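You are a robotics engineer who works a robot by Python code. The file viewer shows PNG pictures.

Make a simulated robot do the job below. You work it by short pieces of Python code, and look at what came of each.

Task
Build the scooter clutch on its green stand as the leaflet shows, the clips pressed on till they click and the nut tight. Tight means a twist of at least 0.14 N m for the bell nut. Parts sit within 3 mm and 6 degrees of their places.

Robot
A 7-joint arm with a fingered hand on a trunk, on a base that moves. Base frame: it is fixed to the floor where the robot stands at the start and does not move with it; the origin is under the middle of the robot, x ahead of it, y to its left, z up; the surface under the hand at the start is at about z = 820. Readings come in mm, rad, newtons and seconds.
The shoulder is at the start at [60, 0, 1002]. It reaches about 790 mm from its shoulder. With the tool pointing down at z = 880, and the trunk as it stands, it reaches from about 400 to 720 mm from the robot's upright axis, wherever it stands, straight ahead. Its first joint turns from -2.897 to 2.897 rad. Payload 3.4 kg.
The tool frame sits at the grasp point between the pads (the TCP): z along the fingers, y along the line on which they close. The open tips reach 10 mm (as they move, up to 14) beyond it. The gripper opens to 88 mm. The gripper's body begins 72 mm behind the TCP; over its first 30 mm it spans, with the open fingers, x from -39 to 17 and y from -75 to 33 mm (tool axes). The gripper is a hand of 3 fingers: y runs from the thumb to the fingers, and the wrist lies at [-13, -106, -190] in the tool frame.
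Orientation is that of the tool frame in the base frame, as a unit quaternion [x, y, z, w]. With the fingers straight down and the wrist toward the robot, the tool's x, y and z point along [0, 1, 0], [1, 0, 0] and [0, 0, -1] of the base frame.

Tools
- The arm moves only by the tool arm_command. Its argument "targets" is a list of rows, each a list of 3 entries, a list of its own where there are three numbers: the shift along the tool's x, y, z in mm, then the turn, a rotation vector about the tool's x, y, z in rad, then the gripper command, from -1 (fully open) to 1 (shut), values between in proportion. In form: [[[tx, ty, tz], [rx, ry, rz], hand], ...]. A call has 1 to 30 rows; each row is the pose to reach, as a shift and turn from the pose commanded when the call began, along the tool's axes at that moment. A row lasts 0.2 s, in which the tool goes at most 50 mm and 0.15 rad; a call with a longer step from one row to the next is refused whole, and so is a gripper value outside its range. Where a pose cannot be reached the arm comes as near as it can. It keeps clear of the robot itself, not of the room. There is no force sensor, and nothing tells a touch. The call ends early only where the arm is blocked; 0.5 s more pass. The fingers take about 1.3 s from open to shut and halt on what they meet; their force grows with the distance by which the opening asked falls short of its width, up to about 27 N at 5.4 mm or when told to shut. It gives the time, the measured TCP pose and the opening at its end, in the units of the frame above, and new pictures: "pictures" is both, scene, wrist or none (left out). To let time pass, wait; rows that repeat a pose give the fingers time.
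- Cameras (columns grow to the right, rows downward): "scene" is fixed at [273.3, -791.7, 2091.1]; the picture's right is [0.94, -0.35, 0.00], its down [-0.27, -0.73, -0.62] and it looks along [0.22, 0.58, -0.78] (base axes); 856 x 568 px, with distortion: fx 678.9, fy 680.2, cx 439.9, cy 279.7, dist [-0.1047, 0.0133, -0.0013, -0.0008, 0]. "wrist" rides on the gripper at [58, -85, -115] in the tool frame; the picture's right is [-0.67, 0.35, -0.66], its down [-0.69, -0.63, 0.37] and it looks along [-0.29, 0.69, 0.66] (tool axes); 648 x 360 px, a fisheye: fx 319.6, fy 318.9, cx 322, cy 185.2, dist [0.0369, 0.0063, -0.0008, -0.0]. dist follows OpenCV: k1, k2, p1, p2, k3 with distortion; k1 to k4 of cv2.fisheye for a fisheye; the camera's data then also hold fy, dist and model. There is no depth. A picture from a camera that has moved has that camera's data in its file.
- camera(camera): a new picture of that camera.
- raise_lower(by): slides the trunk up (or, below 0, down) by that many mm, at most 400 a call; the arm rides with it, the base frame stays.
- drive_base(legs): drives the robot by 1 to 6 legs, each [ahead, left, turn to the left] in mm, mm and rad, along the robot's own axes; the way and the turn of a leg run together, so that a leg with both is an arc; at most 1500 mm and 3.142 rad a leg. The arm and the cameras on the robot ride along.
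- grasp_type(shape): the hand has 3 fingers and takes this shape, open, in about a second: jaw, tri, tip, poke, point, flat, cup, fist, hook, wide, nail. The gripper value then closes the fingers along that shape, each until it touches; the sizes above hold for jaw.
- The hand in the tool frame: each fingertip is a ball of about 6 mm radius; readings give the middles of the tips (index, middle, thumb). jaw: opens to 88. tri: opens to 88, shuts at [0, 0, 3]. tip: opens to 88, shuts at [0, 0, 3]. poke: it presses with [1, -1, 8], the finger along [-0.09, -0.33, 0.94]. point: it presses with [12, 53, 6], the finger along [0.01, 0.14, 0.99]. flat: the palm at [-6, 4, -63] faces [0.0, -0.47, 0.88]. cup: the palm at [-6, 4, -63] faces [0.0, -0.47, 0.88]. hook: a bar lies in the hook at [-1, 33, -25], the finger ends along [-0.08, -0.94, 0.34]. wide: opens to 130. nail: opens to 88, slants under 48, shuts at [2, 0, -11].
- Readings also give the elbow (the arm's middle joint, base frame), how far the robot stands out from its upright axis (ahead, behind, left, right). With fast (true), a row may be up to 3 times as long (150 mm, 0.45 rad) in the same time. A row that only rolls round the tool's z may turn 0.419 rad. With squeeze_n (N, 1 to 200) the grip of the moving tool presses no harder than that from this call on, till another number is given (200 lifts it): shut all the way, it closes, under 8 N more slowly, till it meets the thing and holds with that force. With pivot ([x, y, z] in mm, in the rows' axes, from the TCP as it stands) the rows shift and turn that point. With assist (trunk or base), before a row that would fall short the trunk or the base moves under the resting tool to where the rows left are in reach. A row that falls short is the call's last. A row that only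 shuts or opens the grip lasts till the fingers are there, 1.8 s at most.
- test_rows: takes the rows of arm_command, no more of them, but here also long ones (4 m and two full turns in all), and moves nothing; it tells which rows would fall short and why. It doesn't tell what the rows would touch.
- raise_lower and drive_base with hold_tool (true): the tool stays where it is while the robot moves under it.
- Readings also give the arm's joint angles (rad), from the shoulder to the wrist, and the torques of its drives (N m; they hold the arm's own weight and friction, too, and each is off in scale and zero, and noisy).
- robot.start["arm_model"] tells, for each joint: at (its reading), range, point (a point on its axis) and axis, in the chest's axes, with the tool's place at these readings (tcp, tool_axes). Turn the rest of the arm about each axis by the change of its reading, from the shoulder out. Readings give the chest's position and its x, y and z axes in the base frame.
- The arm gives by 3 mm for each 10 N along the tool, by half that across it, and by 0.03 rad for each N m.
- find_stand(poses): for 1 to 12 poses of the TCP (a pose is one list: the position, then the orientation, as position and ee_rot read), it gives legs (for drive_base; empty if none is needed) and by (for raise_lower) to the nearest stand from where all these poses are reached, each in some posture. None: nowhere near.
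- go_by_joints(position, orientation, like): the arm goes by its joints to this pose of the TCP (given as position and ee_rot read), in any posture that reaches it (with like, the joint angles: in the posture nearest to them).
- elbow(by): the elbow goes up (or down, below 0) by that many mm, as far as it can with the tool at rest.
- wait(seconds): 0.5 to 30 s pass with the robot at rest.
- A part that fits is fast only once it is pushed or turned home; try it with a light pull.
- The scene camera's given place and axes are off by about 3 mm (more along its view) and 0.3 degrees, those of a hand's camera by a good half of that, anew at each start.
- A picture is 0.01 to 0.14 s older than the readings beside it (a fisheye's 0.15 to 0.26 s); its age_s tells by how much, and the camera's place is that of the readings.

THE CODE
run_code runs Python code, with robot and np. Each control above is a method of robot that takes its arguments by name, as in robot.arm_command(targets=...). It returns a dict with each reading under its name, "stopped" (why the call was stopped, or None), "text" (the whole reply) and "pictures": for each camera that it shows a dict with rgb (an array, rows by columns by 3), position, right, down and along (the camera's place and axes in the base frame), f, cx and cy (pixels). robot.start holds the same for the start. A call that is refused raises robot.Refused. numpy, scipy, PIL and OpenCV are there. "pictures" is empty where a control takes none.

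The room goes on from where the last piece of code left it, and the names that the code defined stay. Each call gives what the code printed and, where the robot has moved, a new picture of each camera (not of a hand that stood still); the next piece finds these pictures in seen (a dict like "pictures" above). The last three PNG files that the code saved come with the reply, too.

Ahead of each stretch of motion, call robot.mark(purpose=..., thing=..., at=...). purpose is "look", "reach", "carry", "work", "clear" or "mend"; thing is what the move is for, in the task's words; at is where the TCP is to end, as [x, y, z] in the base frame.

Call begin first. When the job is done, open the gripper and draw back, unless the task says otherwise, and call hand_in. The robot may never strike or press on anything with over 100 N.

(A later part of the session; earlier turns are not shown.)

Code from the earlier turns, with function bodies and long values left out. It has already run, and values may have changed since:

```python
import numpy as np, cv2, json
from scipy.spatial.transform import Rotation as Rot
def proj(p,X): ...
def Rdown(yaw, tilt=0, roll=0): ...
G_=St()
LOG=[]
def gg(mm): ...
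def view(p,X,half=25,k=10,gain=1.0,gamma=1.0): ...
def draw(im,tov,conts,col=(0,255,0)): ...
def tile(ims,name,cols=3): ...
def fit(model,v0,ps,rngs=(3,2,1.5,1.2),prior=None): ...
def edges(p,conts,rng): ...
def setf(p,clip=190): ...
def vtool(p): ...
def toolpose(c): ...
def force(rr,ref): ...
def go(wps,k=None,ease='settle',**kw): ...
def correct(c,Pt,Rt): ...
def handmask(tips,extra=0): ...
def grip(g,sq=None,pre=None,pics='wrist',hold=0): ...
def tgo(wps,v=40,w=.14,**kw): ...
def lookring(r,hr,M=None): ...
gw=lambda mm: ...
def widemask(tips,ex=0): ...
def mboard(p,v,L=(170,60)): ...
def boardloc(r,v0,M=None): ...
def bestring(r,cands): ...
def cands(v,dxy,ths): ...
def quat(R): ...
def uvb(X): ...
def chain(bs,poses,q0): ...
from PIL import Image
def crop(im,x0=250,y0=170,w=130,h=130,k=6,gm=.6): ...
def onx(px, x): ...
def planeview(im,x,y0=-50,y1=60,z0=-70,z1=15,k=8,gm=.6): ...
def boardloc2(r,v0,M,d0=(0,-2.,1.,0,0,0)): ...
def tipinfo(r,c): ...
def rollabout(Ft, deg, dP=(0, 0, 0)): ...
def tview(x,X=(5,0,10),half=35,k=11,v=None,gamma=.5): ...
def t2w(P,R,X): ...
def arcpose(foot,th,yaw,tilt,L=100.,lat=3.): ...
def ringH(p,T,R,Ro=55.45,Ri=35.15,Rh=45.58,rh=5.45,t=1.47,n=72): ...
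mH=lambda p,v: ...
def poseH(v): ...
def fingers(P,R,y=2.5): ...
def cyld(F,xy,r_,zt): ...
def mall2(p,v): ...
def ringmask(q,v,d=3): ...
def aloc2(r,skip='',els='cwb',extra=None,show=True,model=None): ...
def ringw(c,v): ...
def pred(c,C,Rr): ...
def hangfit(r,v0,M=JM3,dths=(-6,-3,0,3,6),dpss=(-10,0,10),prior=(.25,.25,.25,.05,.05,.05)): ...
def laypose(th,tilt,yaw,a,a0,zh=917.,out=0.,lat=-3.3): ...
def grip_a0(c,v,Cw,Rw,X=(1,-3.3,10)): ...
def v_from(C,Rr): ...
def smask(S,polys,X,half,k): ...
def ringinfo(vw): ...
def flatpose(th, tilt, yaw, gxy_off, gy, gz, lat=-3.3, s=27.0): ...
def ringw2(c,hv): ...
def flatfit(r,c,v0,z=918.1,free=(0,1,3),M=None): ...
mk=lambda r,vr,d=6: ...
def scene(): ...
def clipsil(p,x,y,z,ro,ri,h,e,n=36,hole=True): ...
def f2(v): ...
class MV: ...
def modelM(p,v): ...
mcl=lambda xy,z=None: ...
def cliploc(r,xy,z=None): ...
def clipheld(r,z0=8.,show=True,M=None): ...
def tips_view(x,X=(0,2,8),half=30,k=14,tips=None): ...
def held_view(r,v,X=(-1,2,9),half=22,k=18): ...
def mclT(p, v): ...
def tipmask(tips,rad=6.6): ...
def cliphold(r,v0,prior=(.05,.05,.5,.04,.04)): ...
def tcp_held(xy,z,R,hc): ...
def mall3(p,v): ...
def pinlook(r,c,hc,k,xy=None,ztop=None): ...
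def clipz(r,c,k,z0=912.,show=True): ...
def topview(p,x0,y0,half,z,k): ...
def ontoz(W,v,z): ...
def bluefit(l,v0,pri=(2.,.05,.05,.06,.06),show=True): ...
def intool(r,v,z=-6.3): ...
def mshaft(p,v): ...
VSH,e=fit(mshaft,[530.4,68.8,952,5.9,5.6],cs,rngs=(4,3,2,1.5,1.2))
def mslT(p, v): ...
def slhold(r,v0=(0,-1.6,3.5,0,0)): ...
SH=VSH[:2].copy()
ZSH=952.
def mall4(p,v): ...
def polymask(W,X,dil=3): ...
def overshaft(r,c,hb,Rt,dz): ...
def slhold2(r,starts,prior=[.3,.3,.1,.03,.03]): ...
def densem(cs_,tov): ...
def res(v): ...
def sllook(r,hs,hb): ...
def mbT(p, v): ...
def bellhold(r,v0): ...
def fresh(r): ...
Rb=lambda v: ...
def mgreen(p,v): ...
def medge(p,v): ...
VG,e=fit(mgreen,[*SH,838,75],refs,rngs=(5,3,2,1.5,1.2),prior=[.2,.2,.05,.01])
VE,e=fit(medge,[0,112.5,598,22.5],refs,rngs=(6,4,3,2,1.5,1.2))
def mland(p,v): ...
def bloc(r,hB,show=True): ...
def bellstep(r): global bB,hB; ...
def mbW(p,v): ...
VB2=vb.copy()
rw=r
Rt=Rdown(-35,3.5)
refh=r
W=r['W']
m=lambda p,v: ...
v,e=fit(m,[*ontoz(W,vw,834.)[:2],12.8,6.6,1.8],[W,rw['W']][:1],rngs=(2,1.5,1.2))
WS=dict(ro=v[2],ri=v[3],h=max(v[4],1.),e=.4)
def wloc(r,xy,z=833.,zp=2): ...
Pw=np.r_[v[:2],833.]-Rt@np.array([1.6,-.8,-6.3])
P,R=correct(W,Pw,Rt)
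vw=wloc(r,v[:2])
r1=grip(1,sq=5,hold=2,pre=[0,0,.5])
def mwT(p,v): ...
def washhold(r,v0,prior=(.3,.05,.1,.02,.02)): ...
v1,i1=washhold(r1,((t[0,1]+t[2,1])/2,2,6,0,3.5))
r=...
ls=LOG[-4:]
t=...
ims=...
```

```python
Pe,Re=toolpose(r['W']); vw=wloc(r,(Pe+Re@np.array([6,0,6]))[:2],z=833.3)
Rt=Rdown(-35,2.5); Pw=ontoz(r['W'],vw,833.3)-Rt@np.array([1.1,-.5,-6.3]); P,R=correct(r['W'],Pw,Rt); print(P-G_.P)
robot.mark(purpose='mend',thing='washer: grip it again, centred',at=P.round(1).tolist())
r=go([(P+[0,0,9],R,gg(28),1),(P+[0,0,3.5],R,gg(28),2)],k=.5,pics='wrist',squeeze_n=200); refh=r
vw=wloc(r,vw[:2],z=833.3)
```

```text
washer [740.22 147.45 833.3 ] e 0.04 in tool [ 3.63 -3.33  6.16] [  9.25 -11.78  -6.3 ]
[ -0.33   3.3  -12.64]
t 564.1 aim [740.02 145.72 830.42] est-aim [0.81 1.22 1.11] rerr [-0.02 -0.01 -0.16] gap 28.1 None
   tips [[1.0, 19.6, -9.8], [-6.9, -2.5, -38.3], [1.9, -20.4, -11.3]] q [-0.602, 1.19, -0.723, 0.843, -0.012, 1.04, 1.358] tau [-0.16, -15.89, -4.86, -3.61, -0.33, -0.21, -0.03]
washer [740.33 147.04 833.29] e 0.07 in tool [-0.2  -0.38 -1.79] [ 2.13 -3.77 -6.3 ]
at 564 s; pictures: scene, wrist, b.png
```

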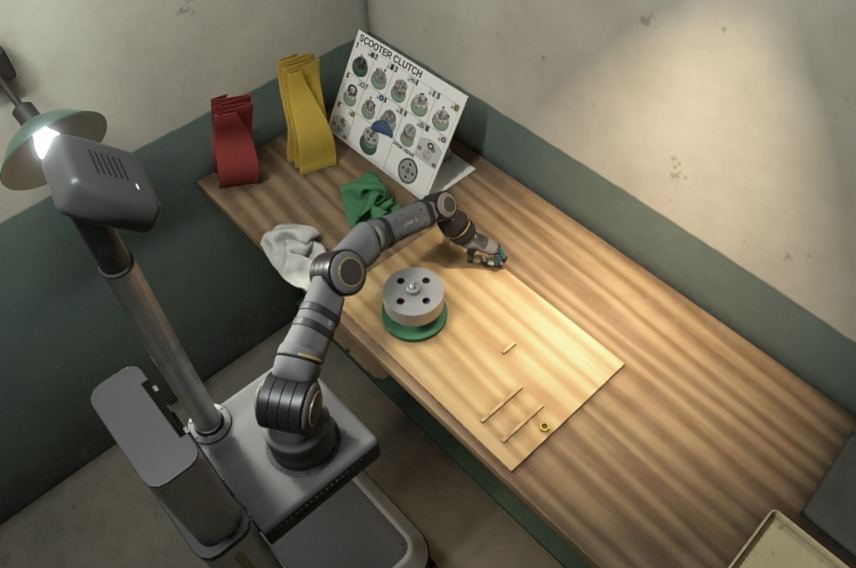

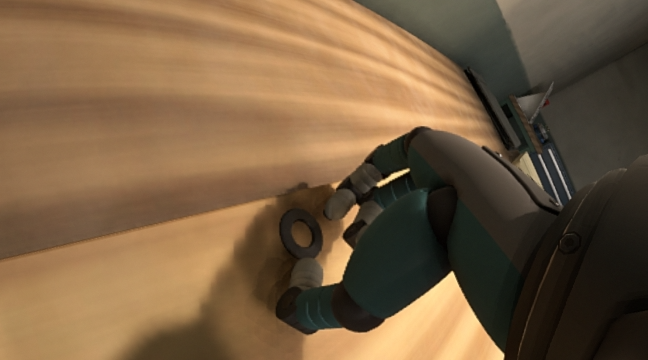

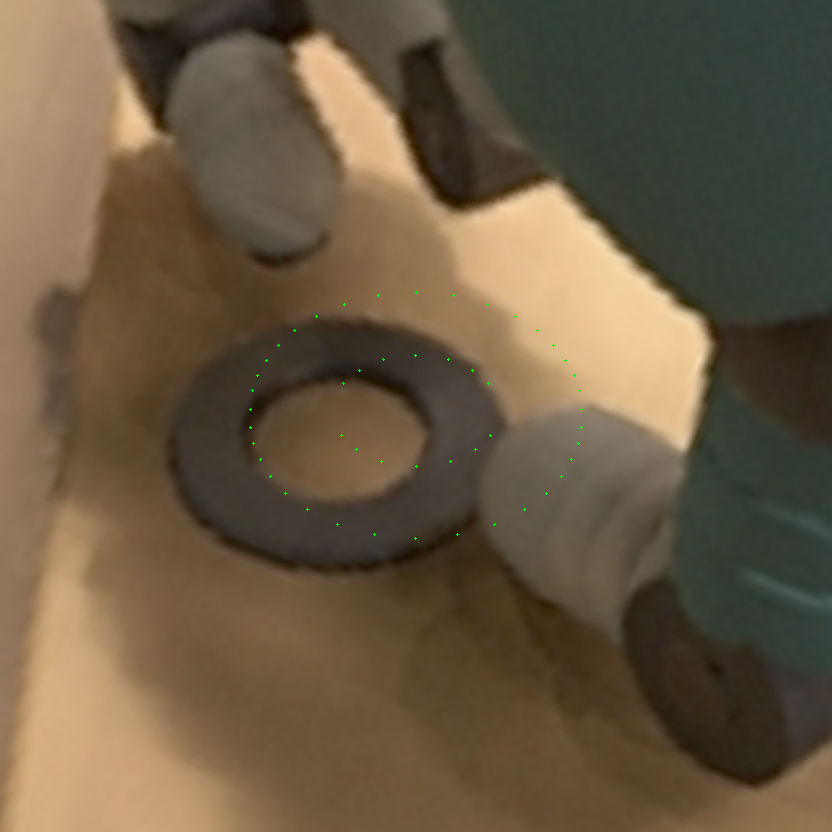

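```python
def wloc(r,xy,z=833.3,zp=2):
    W=r['W']; W['mask']=handmask(r['fingertips'],1); setf(W,255); best=None
    m=lambda p,v: clipsil(p,v[0],v[1],v[2],**WS)
    for dx in(-6,-3,0,3,6):
      for dy in(-6,-3,0,3,6):
        v,e=fit(m,[xy[0]+dx,xy[1]+dy,z],[W],rngs=(4,2,1.2),prior=[.01,.01,zp])
        E,N,Wt=edges(W,m(W,v),1.5); res=((proj(W,np.vstack(m(W,v)))-E)*N).sum(1); sc=(Wt*(abs(res)<.4)).sum()
        if best is None or sc>best[0]: best=(sc,v)
    v=best[1]; Pe,Re=toolpose(W); print('washer',v,'sc %.1f'%best[0],'in tool',Re.T@(v-Pe),intool(r,v))
    im,tov,_=view(W,v,half=32,k=13,gamma=.7); draw(im,tov,m(W,v)); Image.fromarray(im).save('b.png'); return v
vw=wloc(r,vw[:2]+[3,3],z=833.6)
```

```text
washer [744.43 152.7  833.77] sc 34.6 in tool [ 6.79 -0.25 -2.26] [ 8.64 -3.31 -6.3 ]
at 564 s; pictures: b.png
```

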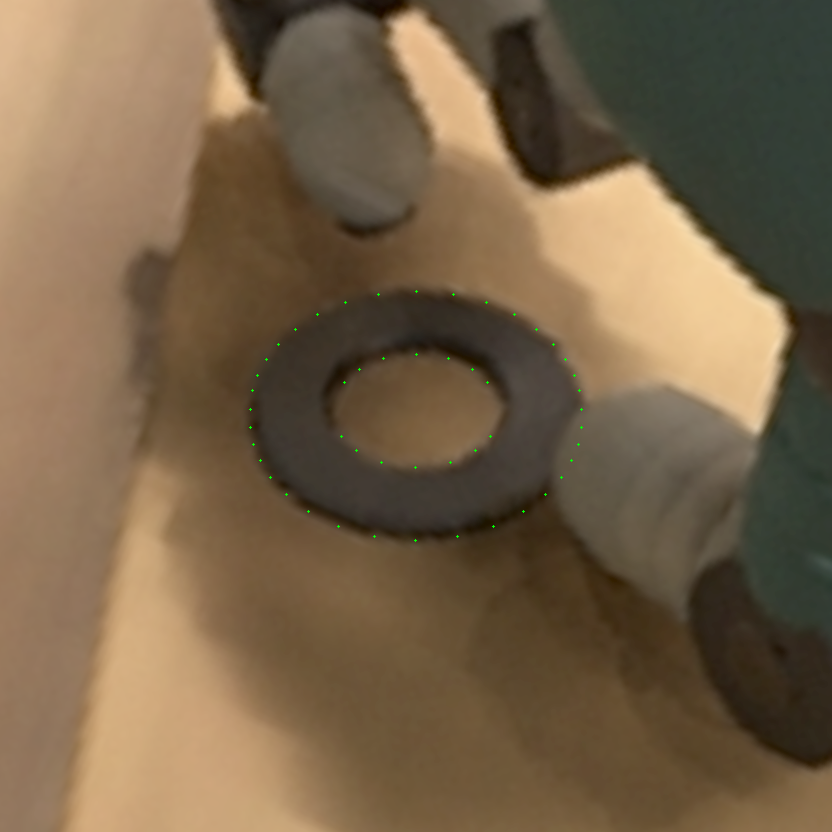

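```python
ims=[]
for l in (LOG[-2],LOG[-1]):
    q=vtool(l['W']); t=np.array(l['fingertips'])
    for j in(0,2):
        X=np.array([t[j,1],t[j,0],-t[j,2]]); im,tov,_=view(q,X-[0,0,3],half=12,k=30,gamma=.55)
        sg=-1 if j==0 else 1
        for a_ in(0,2,4):
            for x_ in(-2,0,2,4):
                u=tov([X[0]+sg*a_,x_,X[2]-5.5])[0]; cv2.circle(im,(int(u[0]),int(u[1])),3,(255,0,0) if x_ else (0,255,0),-1)
        u=tov(X)[0]; cv2.circle(im,(int(u[0]),int(u[1])),int(6*30*1.02),(0,0,255),1)
        ims.append(im)
tile(ims,'c.png',2)
```

```text
at 564 s; pictures: c.png
```

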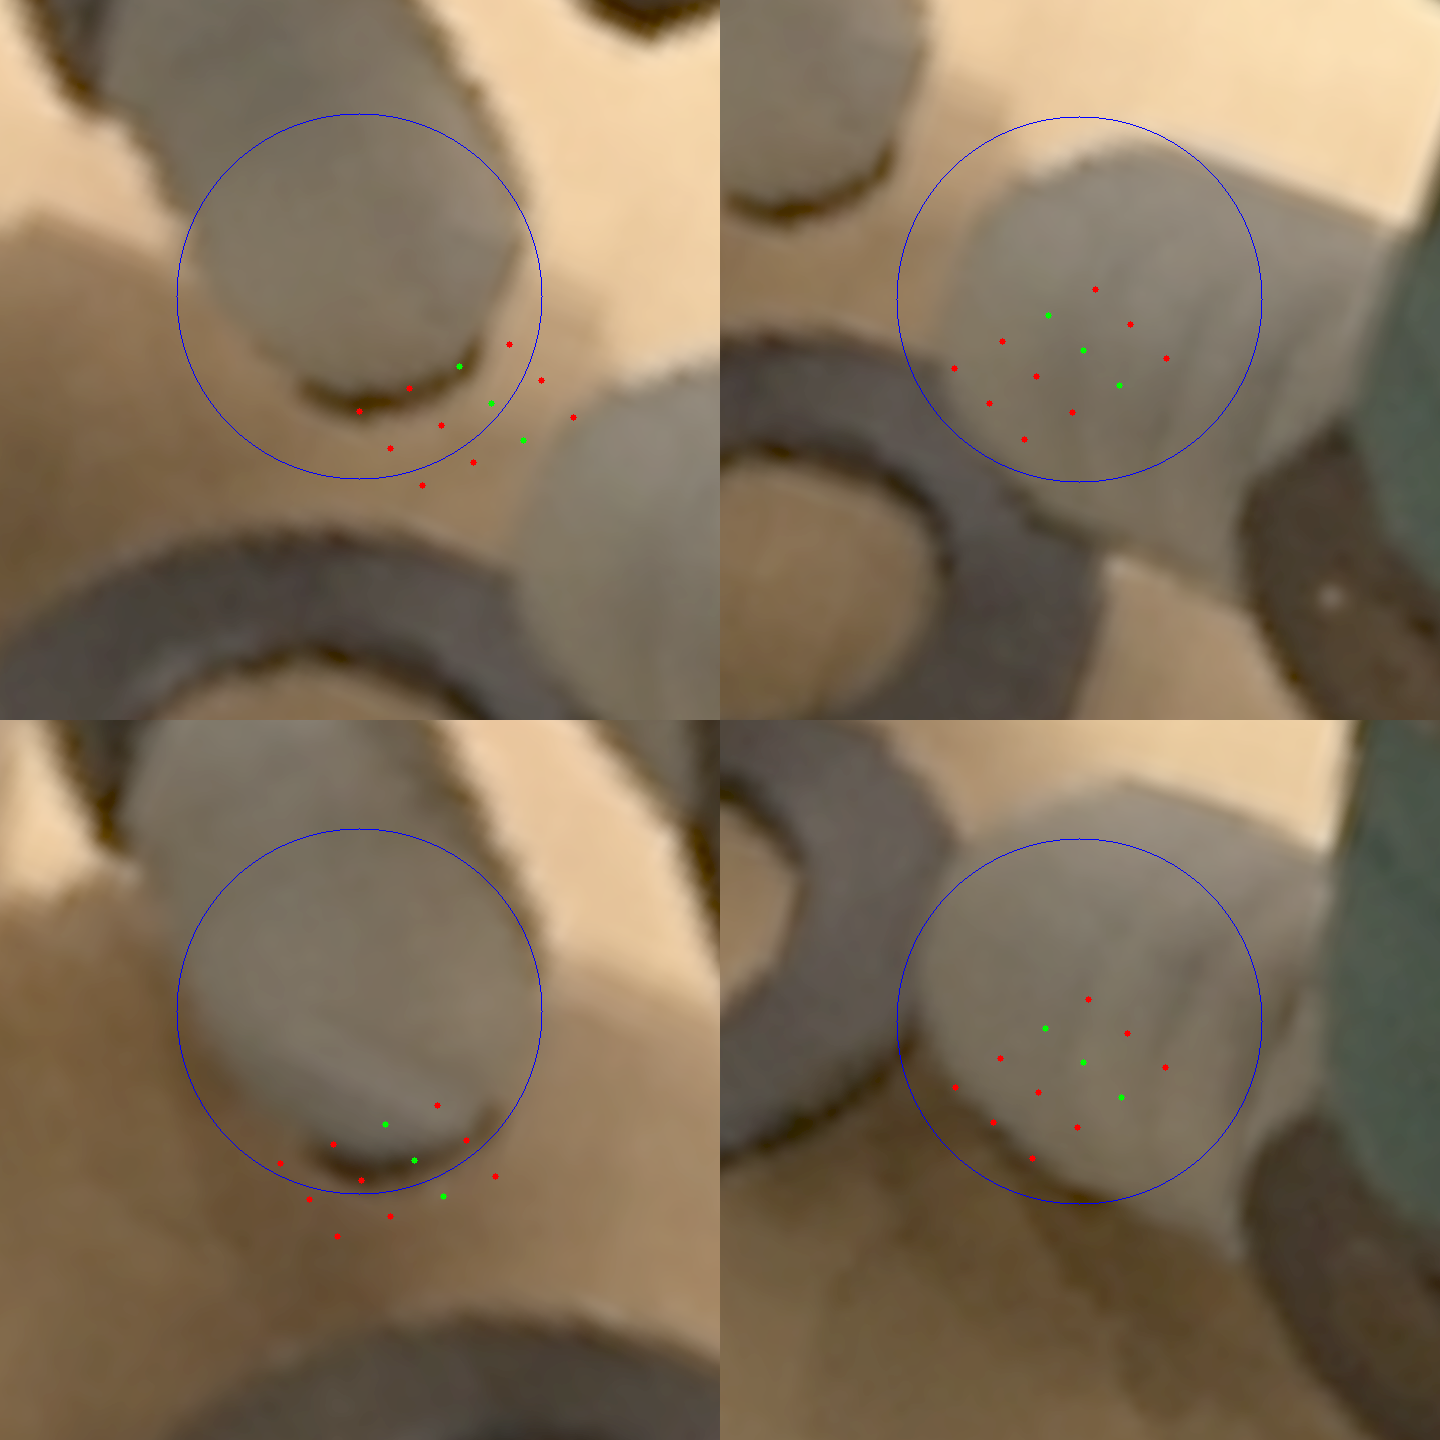

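```python
def wgo(r,vw,tgt=(.9,-.9),press=1.2,g=28):
    Pe,Re=toolpose(r['W']); x=intool(r,vw,z=(Re.T@(vw-Pe))[2]); d=Re@np.array([x[0]-tgt[0],x[1]-tgt[1],0]); d[2]=0; return d
d=wgo(r,vw); print(d)
r=go([(G_.P+d*1.03+[0,0,.5],G_.R,gg(28),3),(G_.P+d+[0,0,-1.5],G_.R,gg(28),1)],k=0,pics='wrist')
vw=wloc(r,vw[:2],z=833.6,zp=5)
```

```text
[3.91 4.45 0.  ]
t 565.5 aim [744.33 150.78 829.47] est-aim [-1.47 -0.61 -0.29] rerr [-0.11 -0.06  0.02] gap 28.1 None
   tips [[1.0, 19.6, -9.8], [-6.9, -2.5, -38.3], [1.9, -20.4, -11.3]] q [-0.583, 1.216, -0.717, 0.787, -0.009, 1.065, 1.36] tau [-0.61, -17.04, -4.85, -3.61, -0.34, -0.18, -0.02]
washer [743.07 152.03 833.65] sc 30.0 in tool [ 1.64 -0.69 -4.51] [ 2.56 -2.07 -6.3 ]
at 566 s; pictures: scene, wrist, b.png
```

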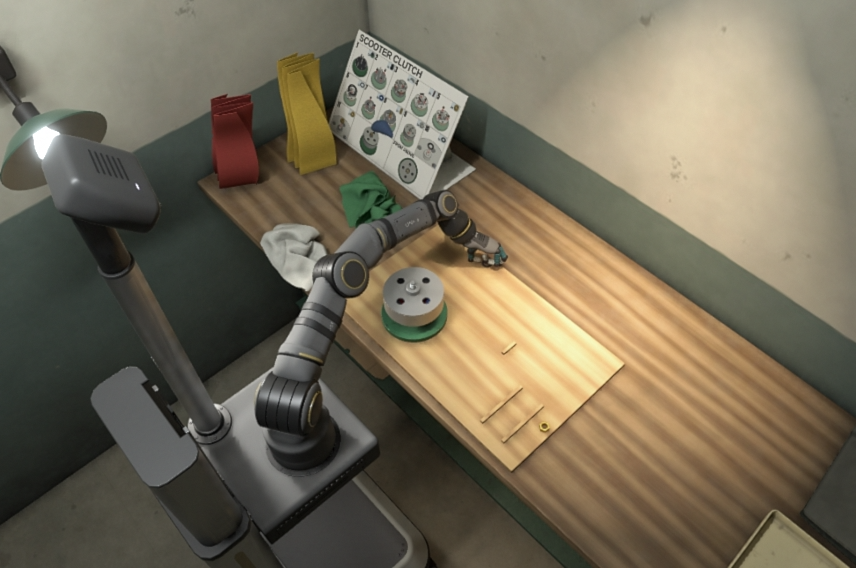

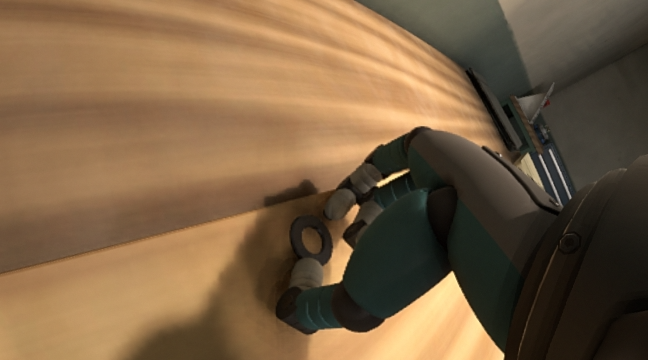

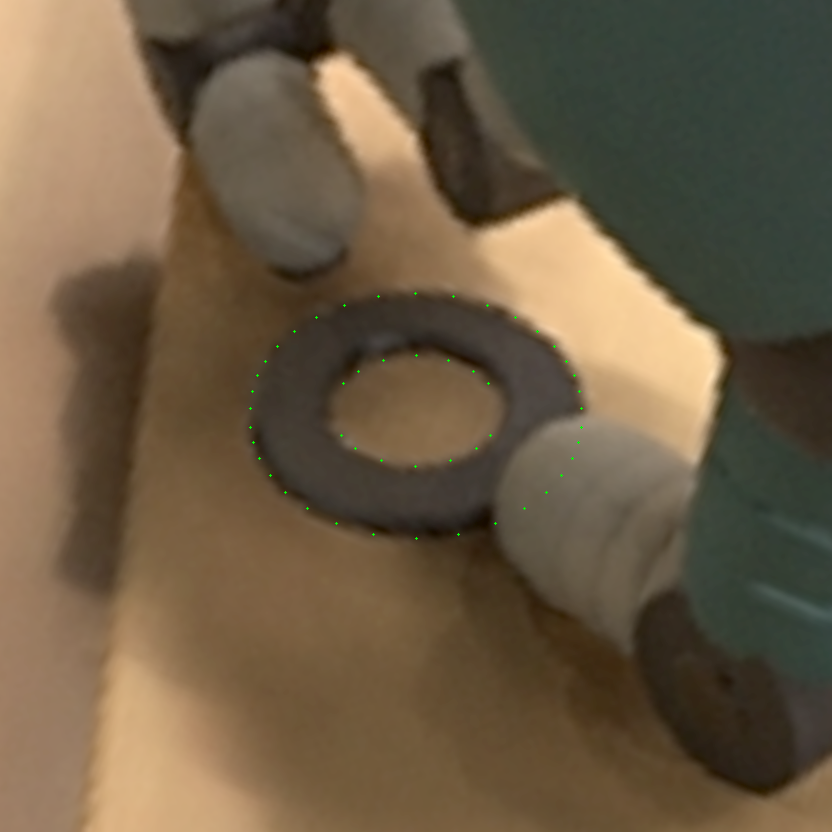

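```python
d=G_.R@np.array([.4,0,0]); d[2]=0
r=go([(G_.P+d+[0,0,-.4],G_.R,gg(28),1),(G_.P+d+[0,0,-3.4],G_.R,gg(28),1.5)],k=0,pics='wrist'); print(force(r,refh))
vw=wloc(r,vw[:2],z=833.6,zp=5); print(intool(r,vw,-5.6))
```

```text
t 566.9 aim [744.56 151.11 826.07] est-aim [-0.55  0.37  0.81] rerr [-0.11 -0.06  0.02] gap 28.1 None
   tips [[1.0, 19.6, -9.8], [-6.9, -2.5, -38.3], [1.1, -20.6, -12.4]] q [-0.578, 1.227, -0.714, 0.775, -0.007, 1.066, 1.361] tau [0.25, -14.49, -3.91, -3.2, -0.21, -0.05, -0.1]
[0.18 0.42 2.21]
washer [743.95 153.26 833.6 ] sc 30.1 in tool [ 1.43 -0.78 -6.76] [ 1.18 -0.42 -6.3 ]
[ 0.81  0.13 -5.6 ]
at 567 s; pictures: scene, wrist, b.png
```

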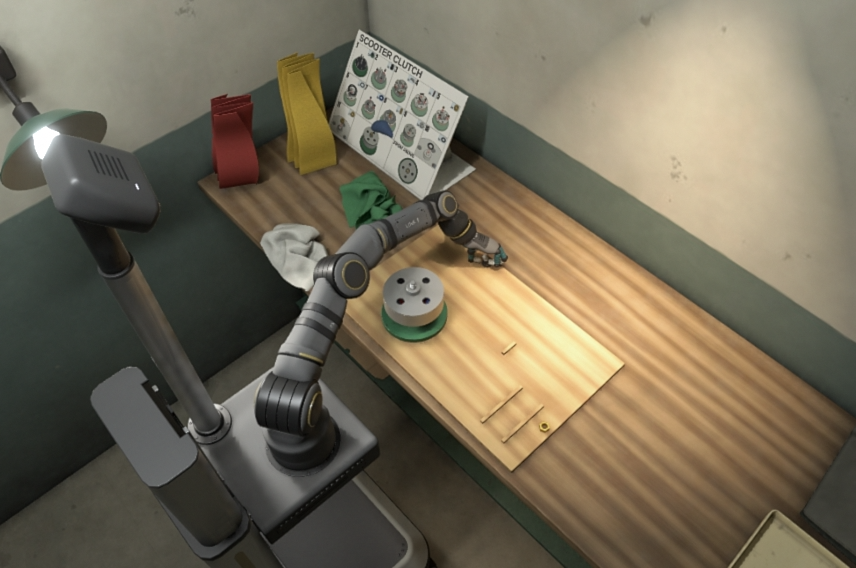

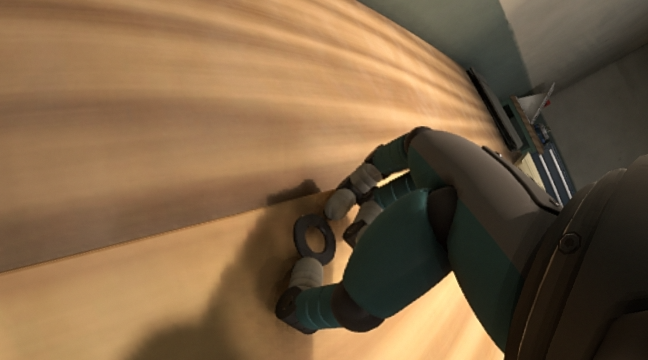

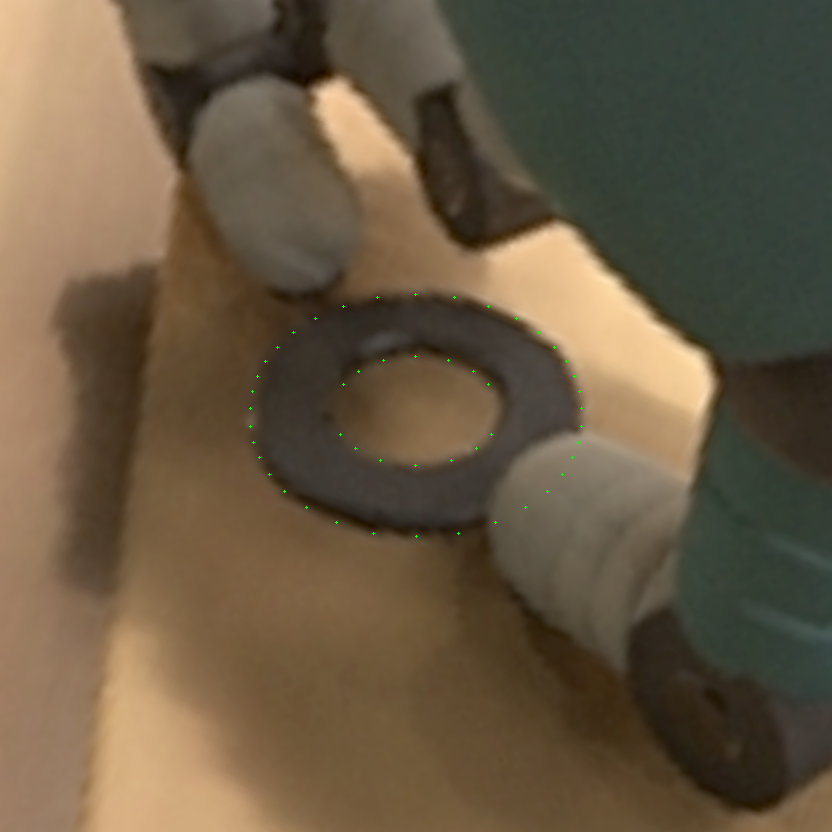

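```python
r1=grip(1,sq=5,hold=2,pre=[0,0,-1.1]); print(force(r1,refh))
t=np.array(r1['fingertips']); v1,i1=washhold(r1,((t[0,1]+t[2,1])/2,1.2,6,0,2.5),prior=(1,.05,.05,.02,.02))
q=vtool(r1['W']); im,tov,_=view(q,[-1,2,7],half=26,k=15,gamma=.6); tile([im,i1],'c.png',2)
```

```text
t 568.5 gap 19.1 tips [[1.8, 15.0, -10.0], [-7.8, -3.1, -44.7], [2.2, -18.0, -12.8]] None
[-0.52  0.08  4.71]
held [-1.54  1.91  6.42 -0.77  2.7 ] sc 30.3
at 569 s; pictures: scene, wrist, c.png
```

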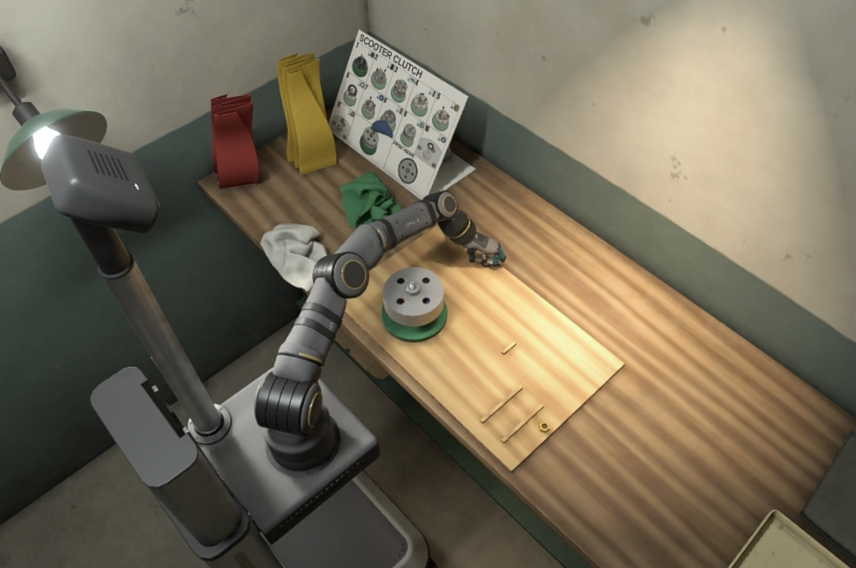

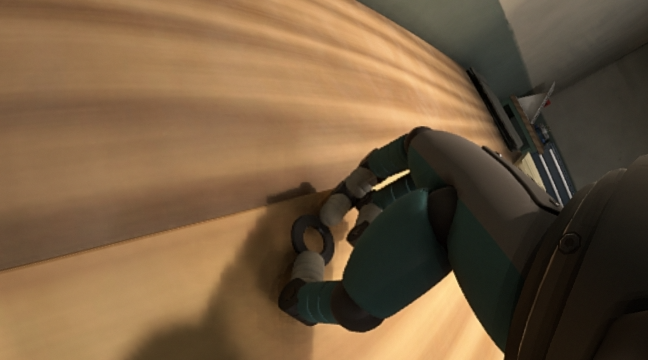

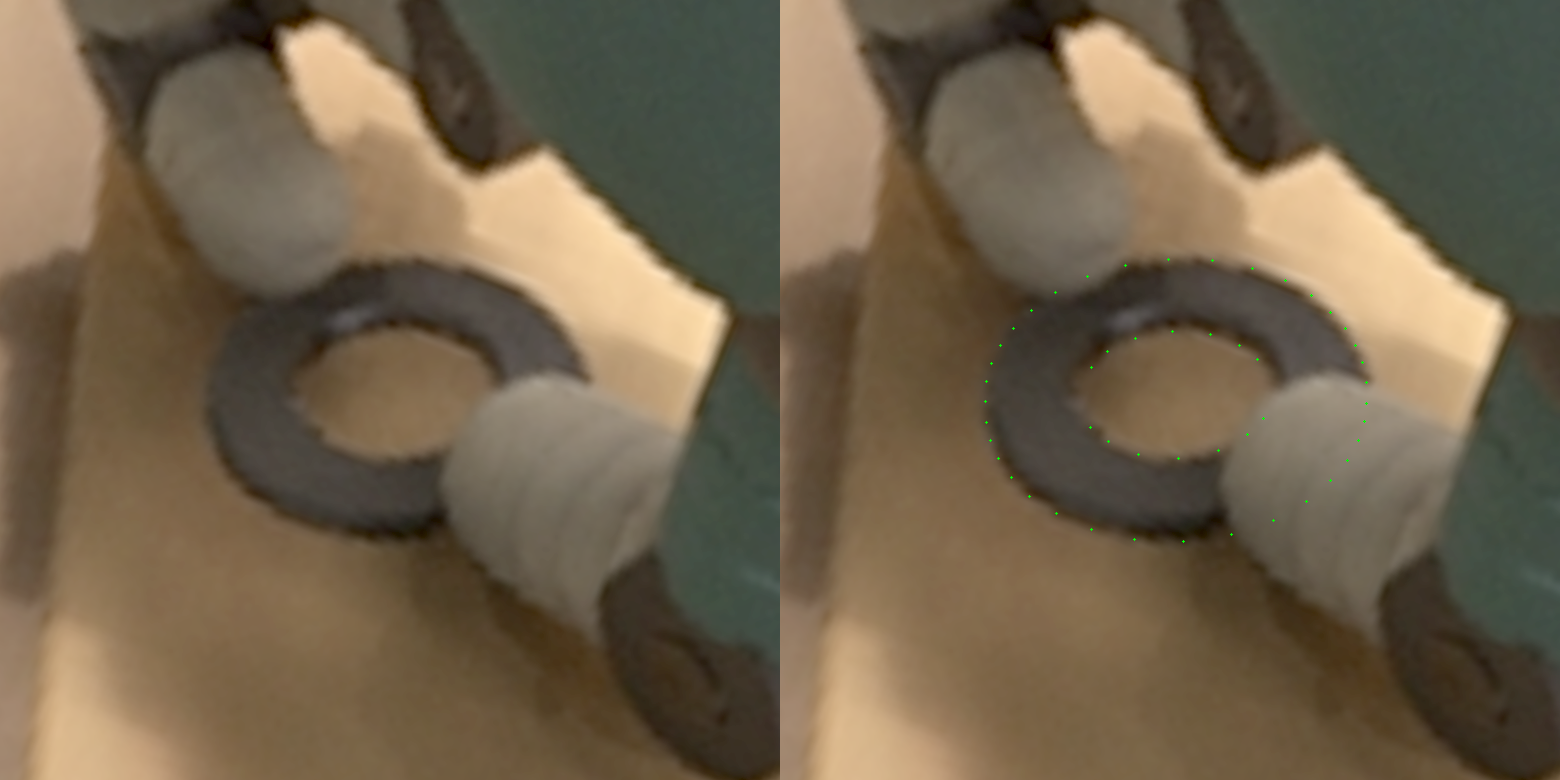

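```python
robot.mark(purpose='carry',thing='washer',at=[530.,69.,932.])
r=go([(G_.P+[0,0,4],G_.R,1,2),(G_.P+[0,0,11],G_.R,1,5)],k=.4,pics='wrist'); hw,i2=washhold(r,v1,prior=(1,.05,.05,.02,.02))
q=vtool(r['W']); im,tov,_=view(q,[-1,2,7],half=26,k=15,gamma=.6); tile([im,i2],'c.png',2)
```

```text
t 570.0 aim [744.56 151.11 835.97] est-aim [-1.14 -0.12 -1.79] rerr [-0.16 -0.21 -0.08] gap 18.2 None
   tips [[1.8, 15.0, -10.0], [-6.7, -1.3, -48.2], [2.1, -17.4, -11.3]] q [-0.579, 1.215, -0.716, 0.771, -0.009, 1.08, 1.354] tau [-0.32, -16.07, -4.68, -4.06, -0.33, -0.16, 0.01]
held [-1.48  1.7   6.06 -3.9   2.77] sc 23.6
at 570 s; pictures: scene, wrist, c.png
```

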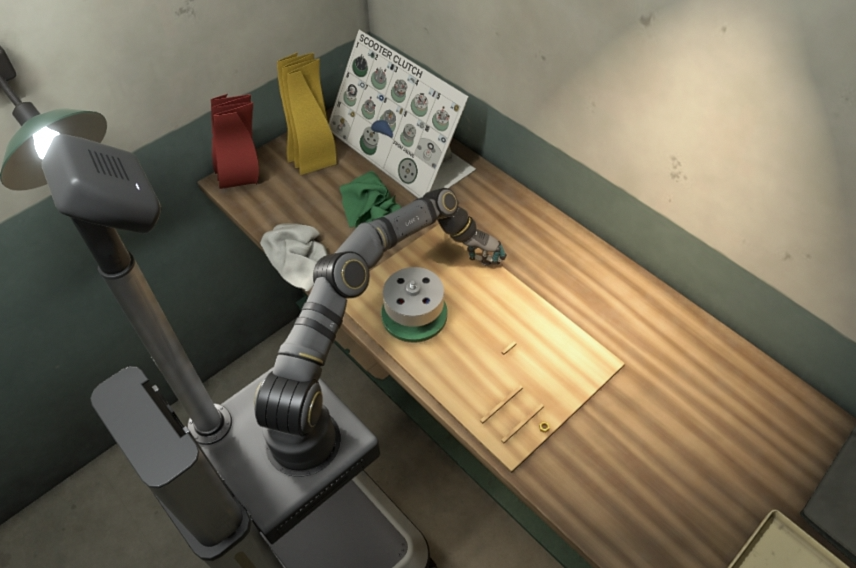

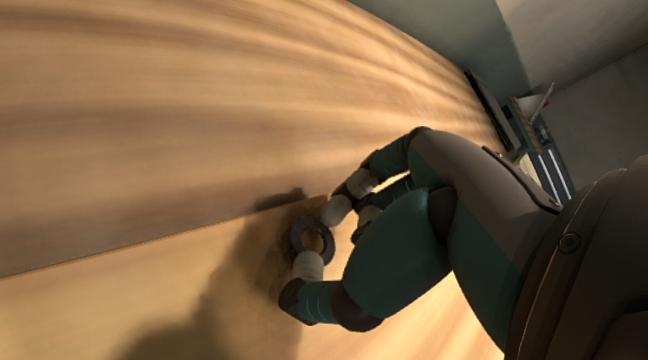

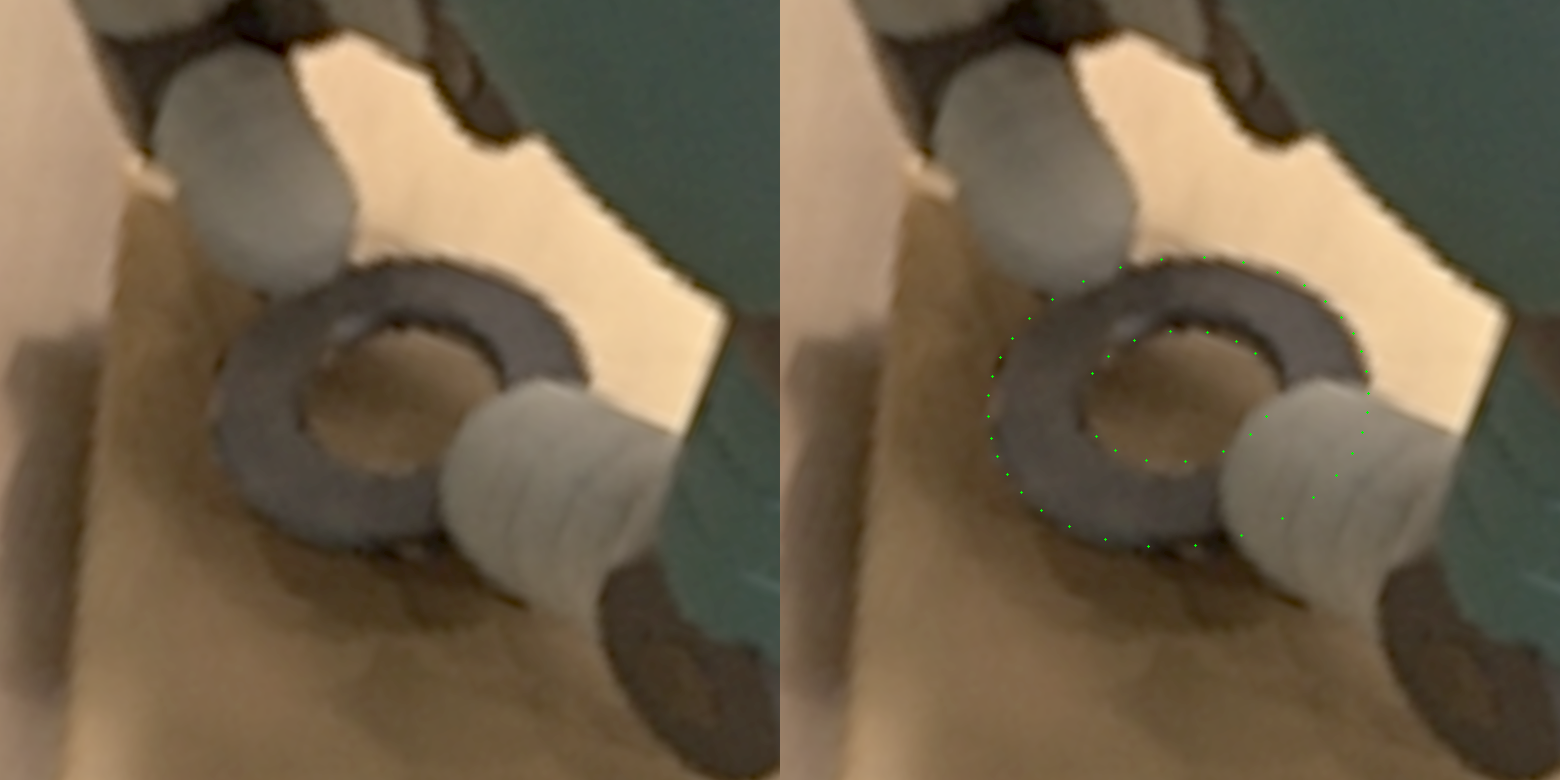

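```python
def mtopm(p,v): return mbW(p,VB2)[:1]+mbW(p,VB2)[2:]+mgreen(p,VG)+medge(p,VE)
def mtop2(p,v): return mbW(p,VB2)[:1]+mbW(p,VB2)[2:]
def tloc(r,X=None,show=False):
    ex=None if X is None else polymask(vtool(r['W']),X,2)
    return aloc2(r,extra=ex,model=mtop2,show=show)
Rt=Rdown(-35,2.5); Pt=tcp_held(SH,ZSH+5.5,Rt,hw)-[.5,2,-1.5]
r=tgo([(G_.P+[-35,-14,25],Rt,1,22),([635,108,935],Rt,1,34),(Pt+[30,11,5],Rt,1,32),(Pt,Rt,1,14)],v=34); refp=r
def washstep(r,hw):
    hw,i2=washhold(r,hw,prior=(1,.1,.15,.01,.02)); c=tloc(r,np.vstack(mwT(vtool(r['W']),hw))); Pe,Re=toolpose(c)
    e=t2w(Pe,Re,hw[:3])-np.r_[SH,ZSH]; print('washer - tip',e,'tilt',np.degrees(t2w(np.zeros(3),Re,Rb(hw)@[0,0,1])[:2]),'F',force(r,refp))
    im,tov,_=view(c,np.r_[SH,ZSH-3],half=26,k=15,gamma=.6); draw(im,tov,mshaft(c,VSH)[:3]+mbW(c,VB2)[1:4]); tile([i2,im],'c.png',2); return hw,c,e
hw,c,e=washstep(r,hw)
```

```text
t 573.1 aim [529.94  64.78 953.01] est-aim [ 0.02 -1.4   0.12] rerr [-0.12 -0.18  0.03] gap 18.2 None
   tips [[1.8, 15.0, -10.0], [-6.7, -1.3, -48.2], [2.1, -17.4, -11.3]] q [-1.712, 0.248, -1.299, 2.002, -0.525, 1.035, 1.703] tau [-0.53, -4.04, -2.77, -4.4, -0.37, 0.02, 0.02]
held [ -1.47   1.41   5.21 -10.54   0.22] sc 24.7
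loc [ 0.    1.99 -0.57  0.08 -0.01  0.06] [0.22] [530.08  65.57 952.43]
washer - tip [-0.5  -1.47  5.57] tilt [4.05 9.83] F [0. 0. 0.]
at 573 s; pictures: scene, wrist, c.png
```

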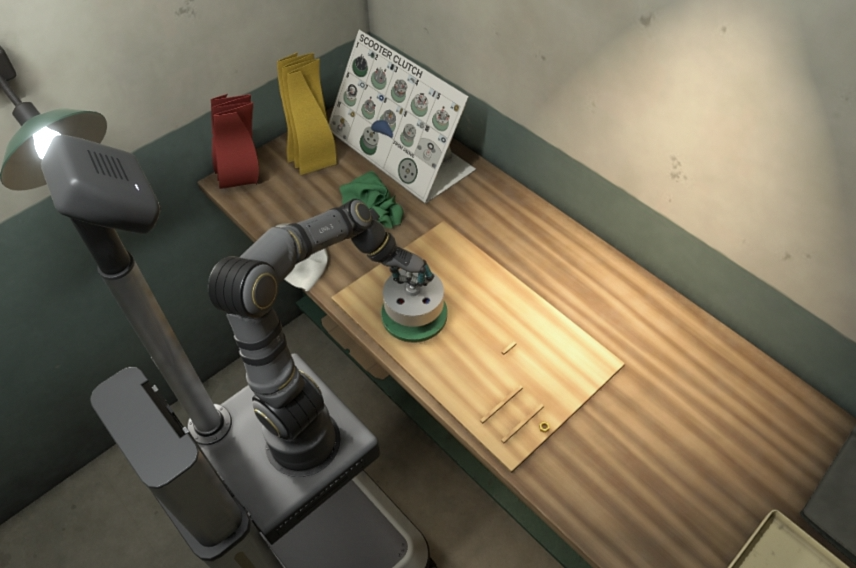

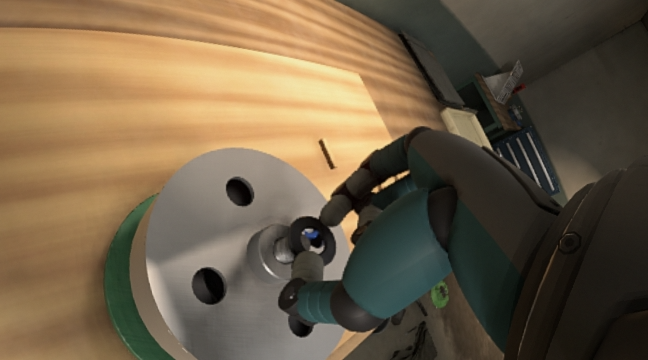

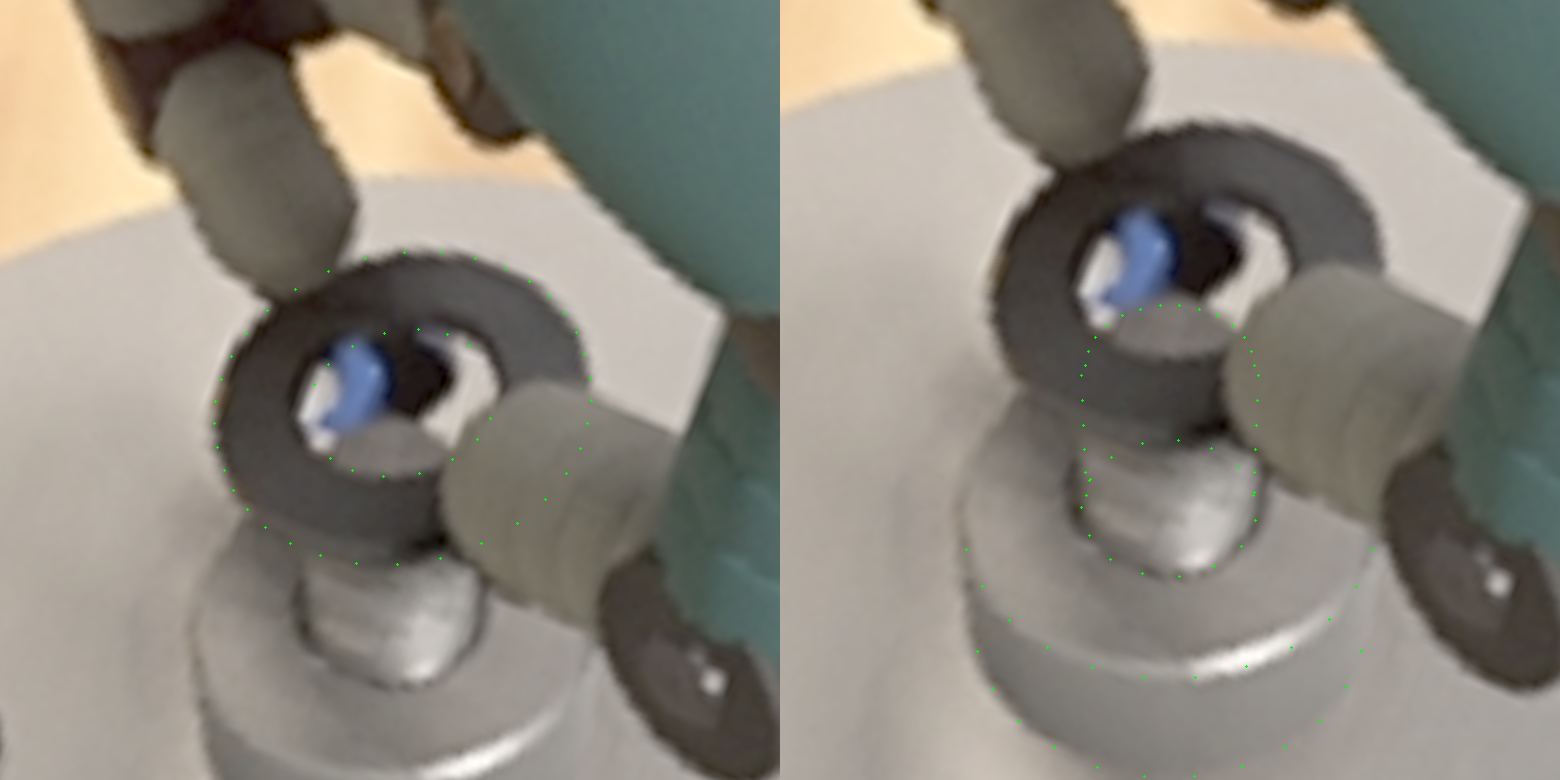

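```python
Pe,Re=toolpose(c); ax=t2w(np.zeros(3),Re,Rb(hw)@[0,0,1]); Rt=Rot.from_rotvec(np.cross(ax,[0,0,1.])*.65).as_matrix()@Re
P,R=overshaft(r,c,hw[:3],Rt,1.8); P=P+[.1,-.2,0]; print(P-G_.P)
r=go([(P+[0,0,1.5],R,1,2),(P,R,1,1.5)],w=.07,k=.3,pics='wrist'); hw,c,e=washstep(r,hw)
```

```text
[ 0.84  1.86 -3.94]
t 574.7 aim [530.79  65.66 949.15] est-aim [-0.9  -1.17  0.35] rerr [0.07 0.27 0.03] gap 18.1 None
   tips [[1.8, 15.0, -10.0], [-6.7, -1.3, -48.2], [2.1, -17.4, -11.3]] q [-1.909, 0.086, -1.447, 2.089, -0.695, 0.984, 1.897] tau [-0.27, -0.59, -0.92, -4.7, -0.27, -0.05, -0.05]
held [ -1.4    1.45   5.31 -10.38  -1.04] sc 22.5
loc [-0.12  1.8  -0.    0.1   0.02 -0.02] [0.26] [529.72  66.48 949.34]
washer - tip [-1.   -1.17  2.76] tilt [0.55 3.98] F [ 2.02 -0.8  -1.84]
at 575 s; pictures: scene, wrist, c.png
```

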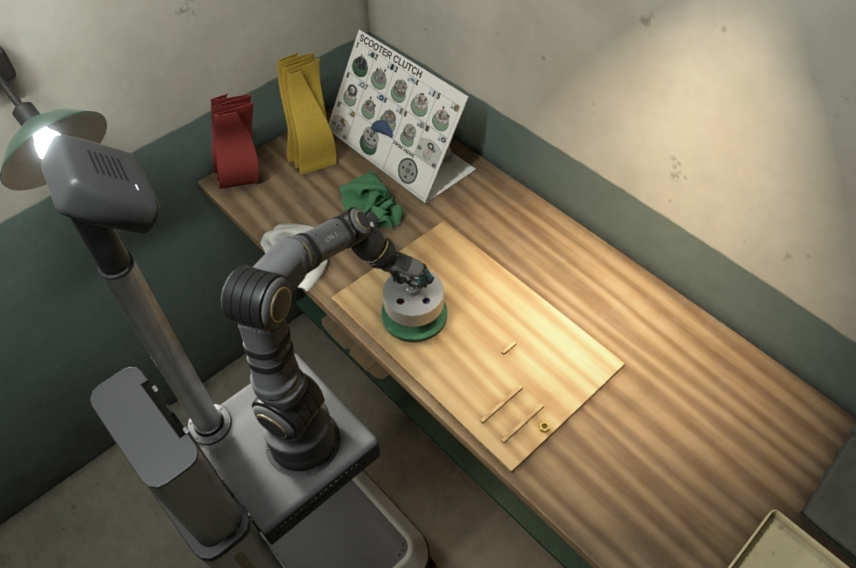

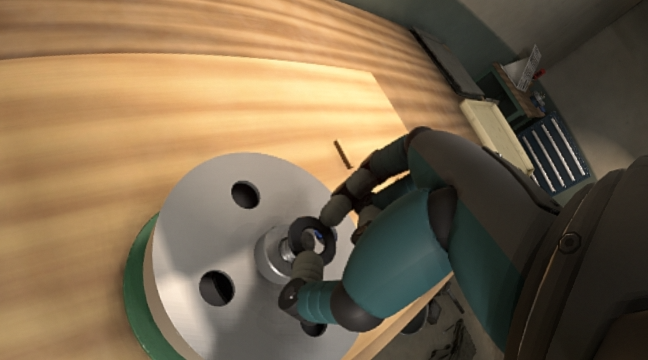

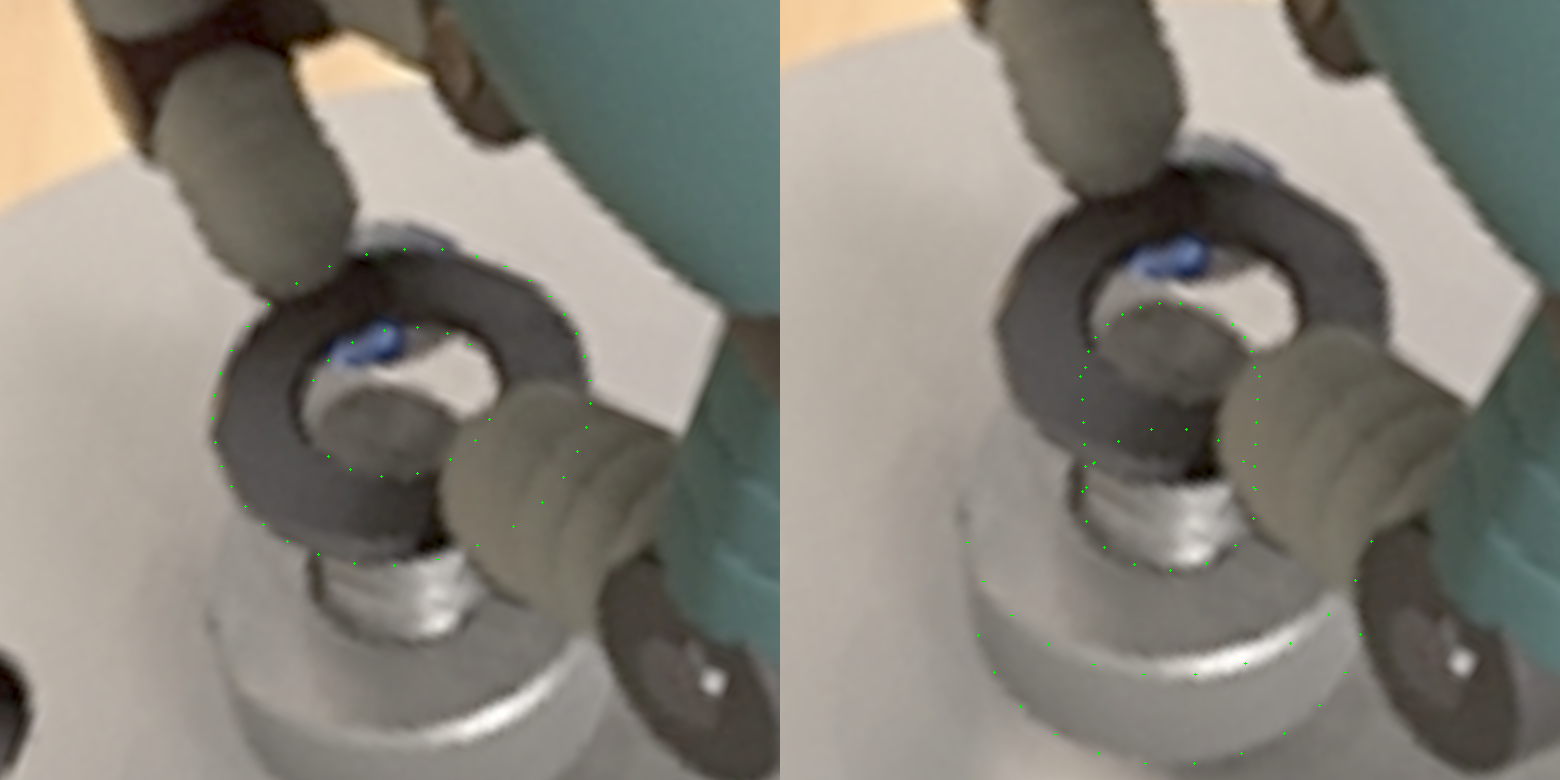

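```python
P=G_.P+[1.1,1.2,0]
r=go([(P+[0,0,-.8],G_.R,1,1.5),(P+[0,0,-2.4],G_.R,1,1.)],k=0,pics='wrist'); hw,c,e=washstep(r,hw)
if np.linalg.norm(e[:2])<.75:
    r=go([(G_.P+np.r_[-e[:2]*.7,-4.5],G_.R,1,1.5)],k=0,pics='wrist'); Image.open('c.png').save('b.png'); hw,c,e=washstep(r,hw)
```

```text
t 577.0 aim [531.62  66.5  946.86] est-aim [ 0.12 -0.37  0.65] rerr [0.05 0.19 0.02] gap 17.7 None
   tips [[2.5, 14.6, -8.8], [-6.7, -1.3, -48.2], [0.8, -15.0, -11.7]] q [-1.855, 0.129, -1.41, 2.084, -0.648, 0.956, 1.866] tau [0.73, -1.15, -2.24, -4.16, -0.38, -0.07, -0.05]
held [-0.98  1.52  5.98 -5.33  4.11] sc 21.6
loc [-1.03  1.75  0.28  0.08  0.02  0.03] [0.24] [530.72  68.09 947.64]
washer - tip [0.32 0.19 1.74] tilt [ 1.87 -3.08] F [-1.44  0.17  2.05]
t 578.2 aim [531.39  66.37 942.36] est-aim [-0.25 -0.34  0.65] rerr [0.05 0.19 0.02] gap 18.4 None
   tips [[3.5, 14.0, -9.8], [-6.7, -1.3, -48.2], [1.9, -17.6, -10.8]] q [-1.84, 0.145, -1.4, 2.093, -0.637, 0.941, 1.866] tau [-0.15, -1.69, -1.85, -4.72, -0.42, -0.09, 0.03]
held [ -1.03   2.14   5.04 -10.44   1.45] sc 23.1
loc [-0.28  1.7   0.33  0.05  0.01  0.02] [0.21] [530.88  67.86 943.25]
washer - tip [ 0.87  0.58 -3.51] tilt [2.63 2.68] F [-0.09 -0.52 -0.5 ]
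at 578 s; pictures: scene, wrist, b.png, c.png
```

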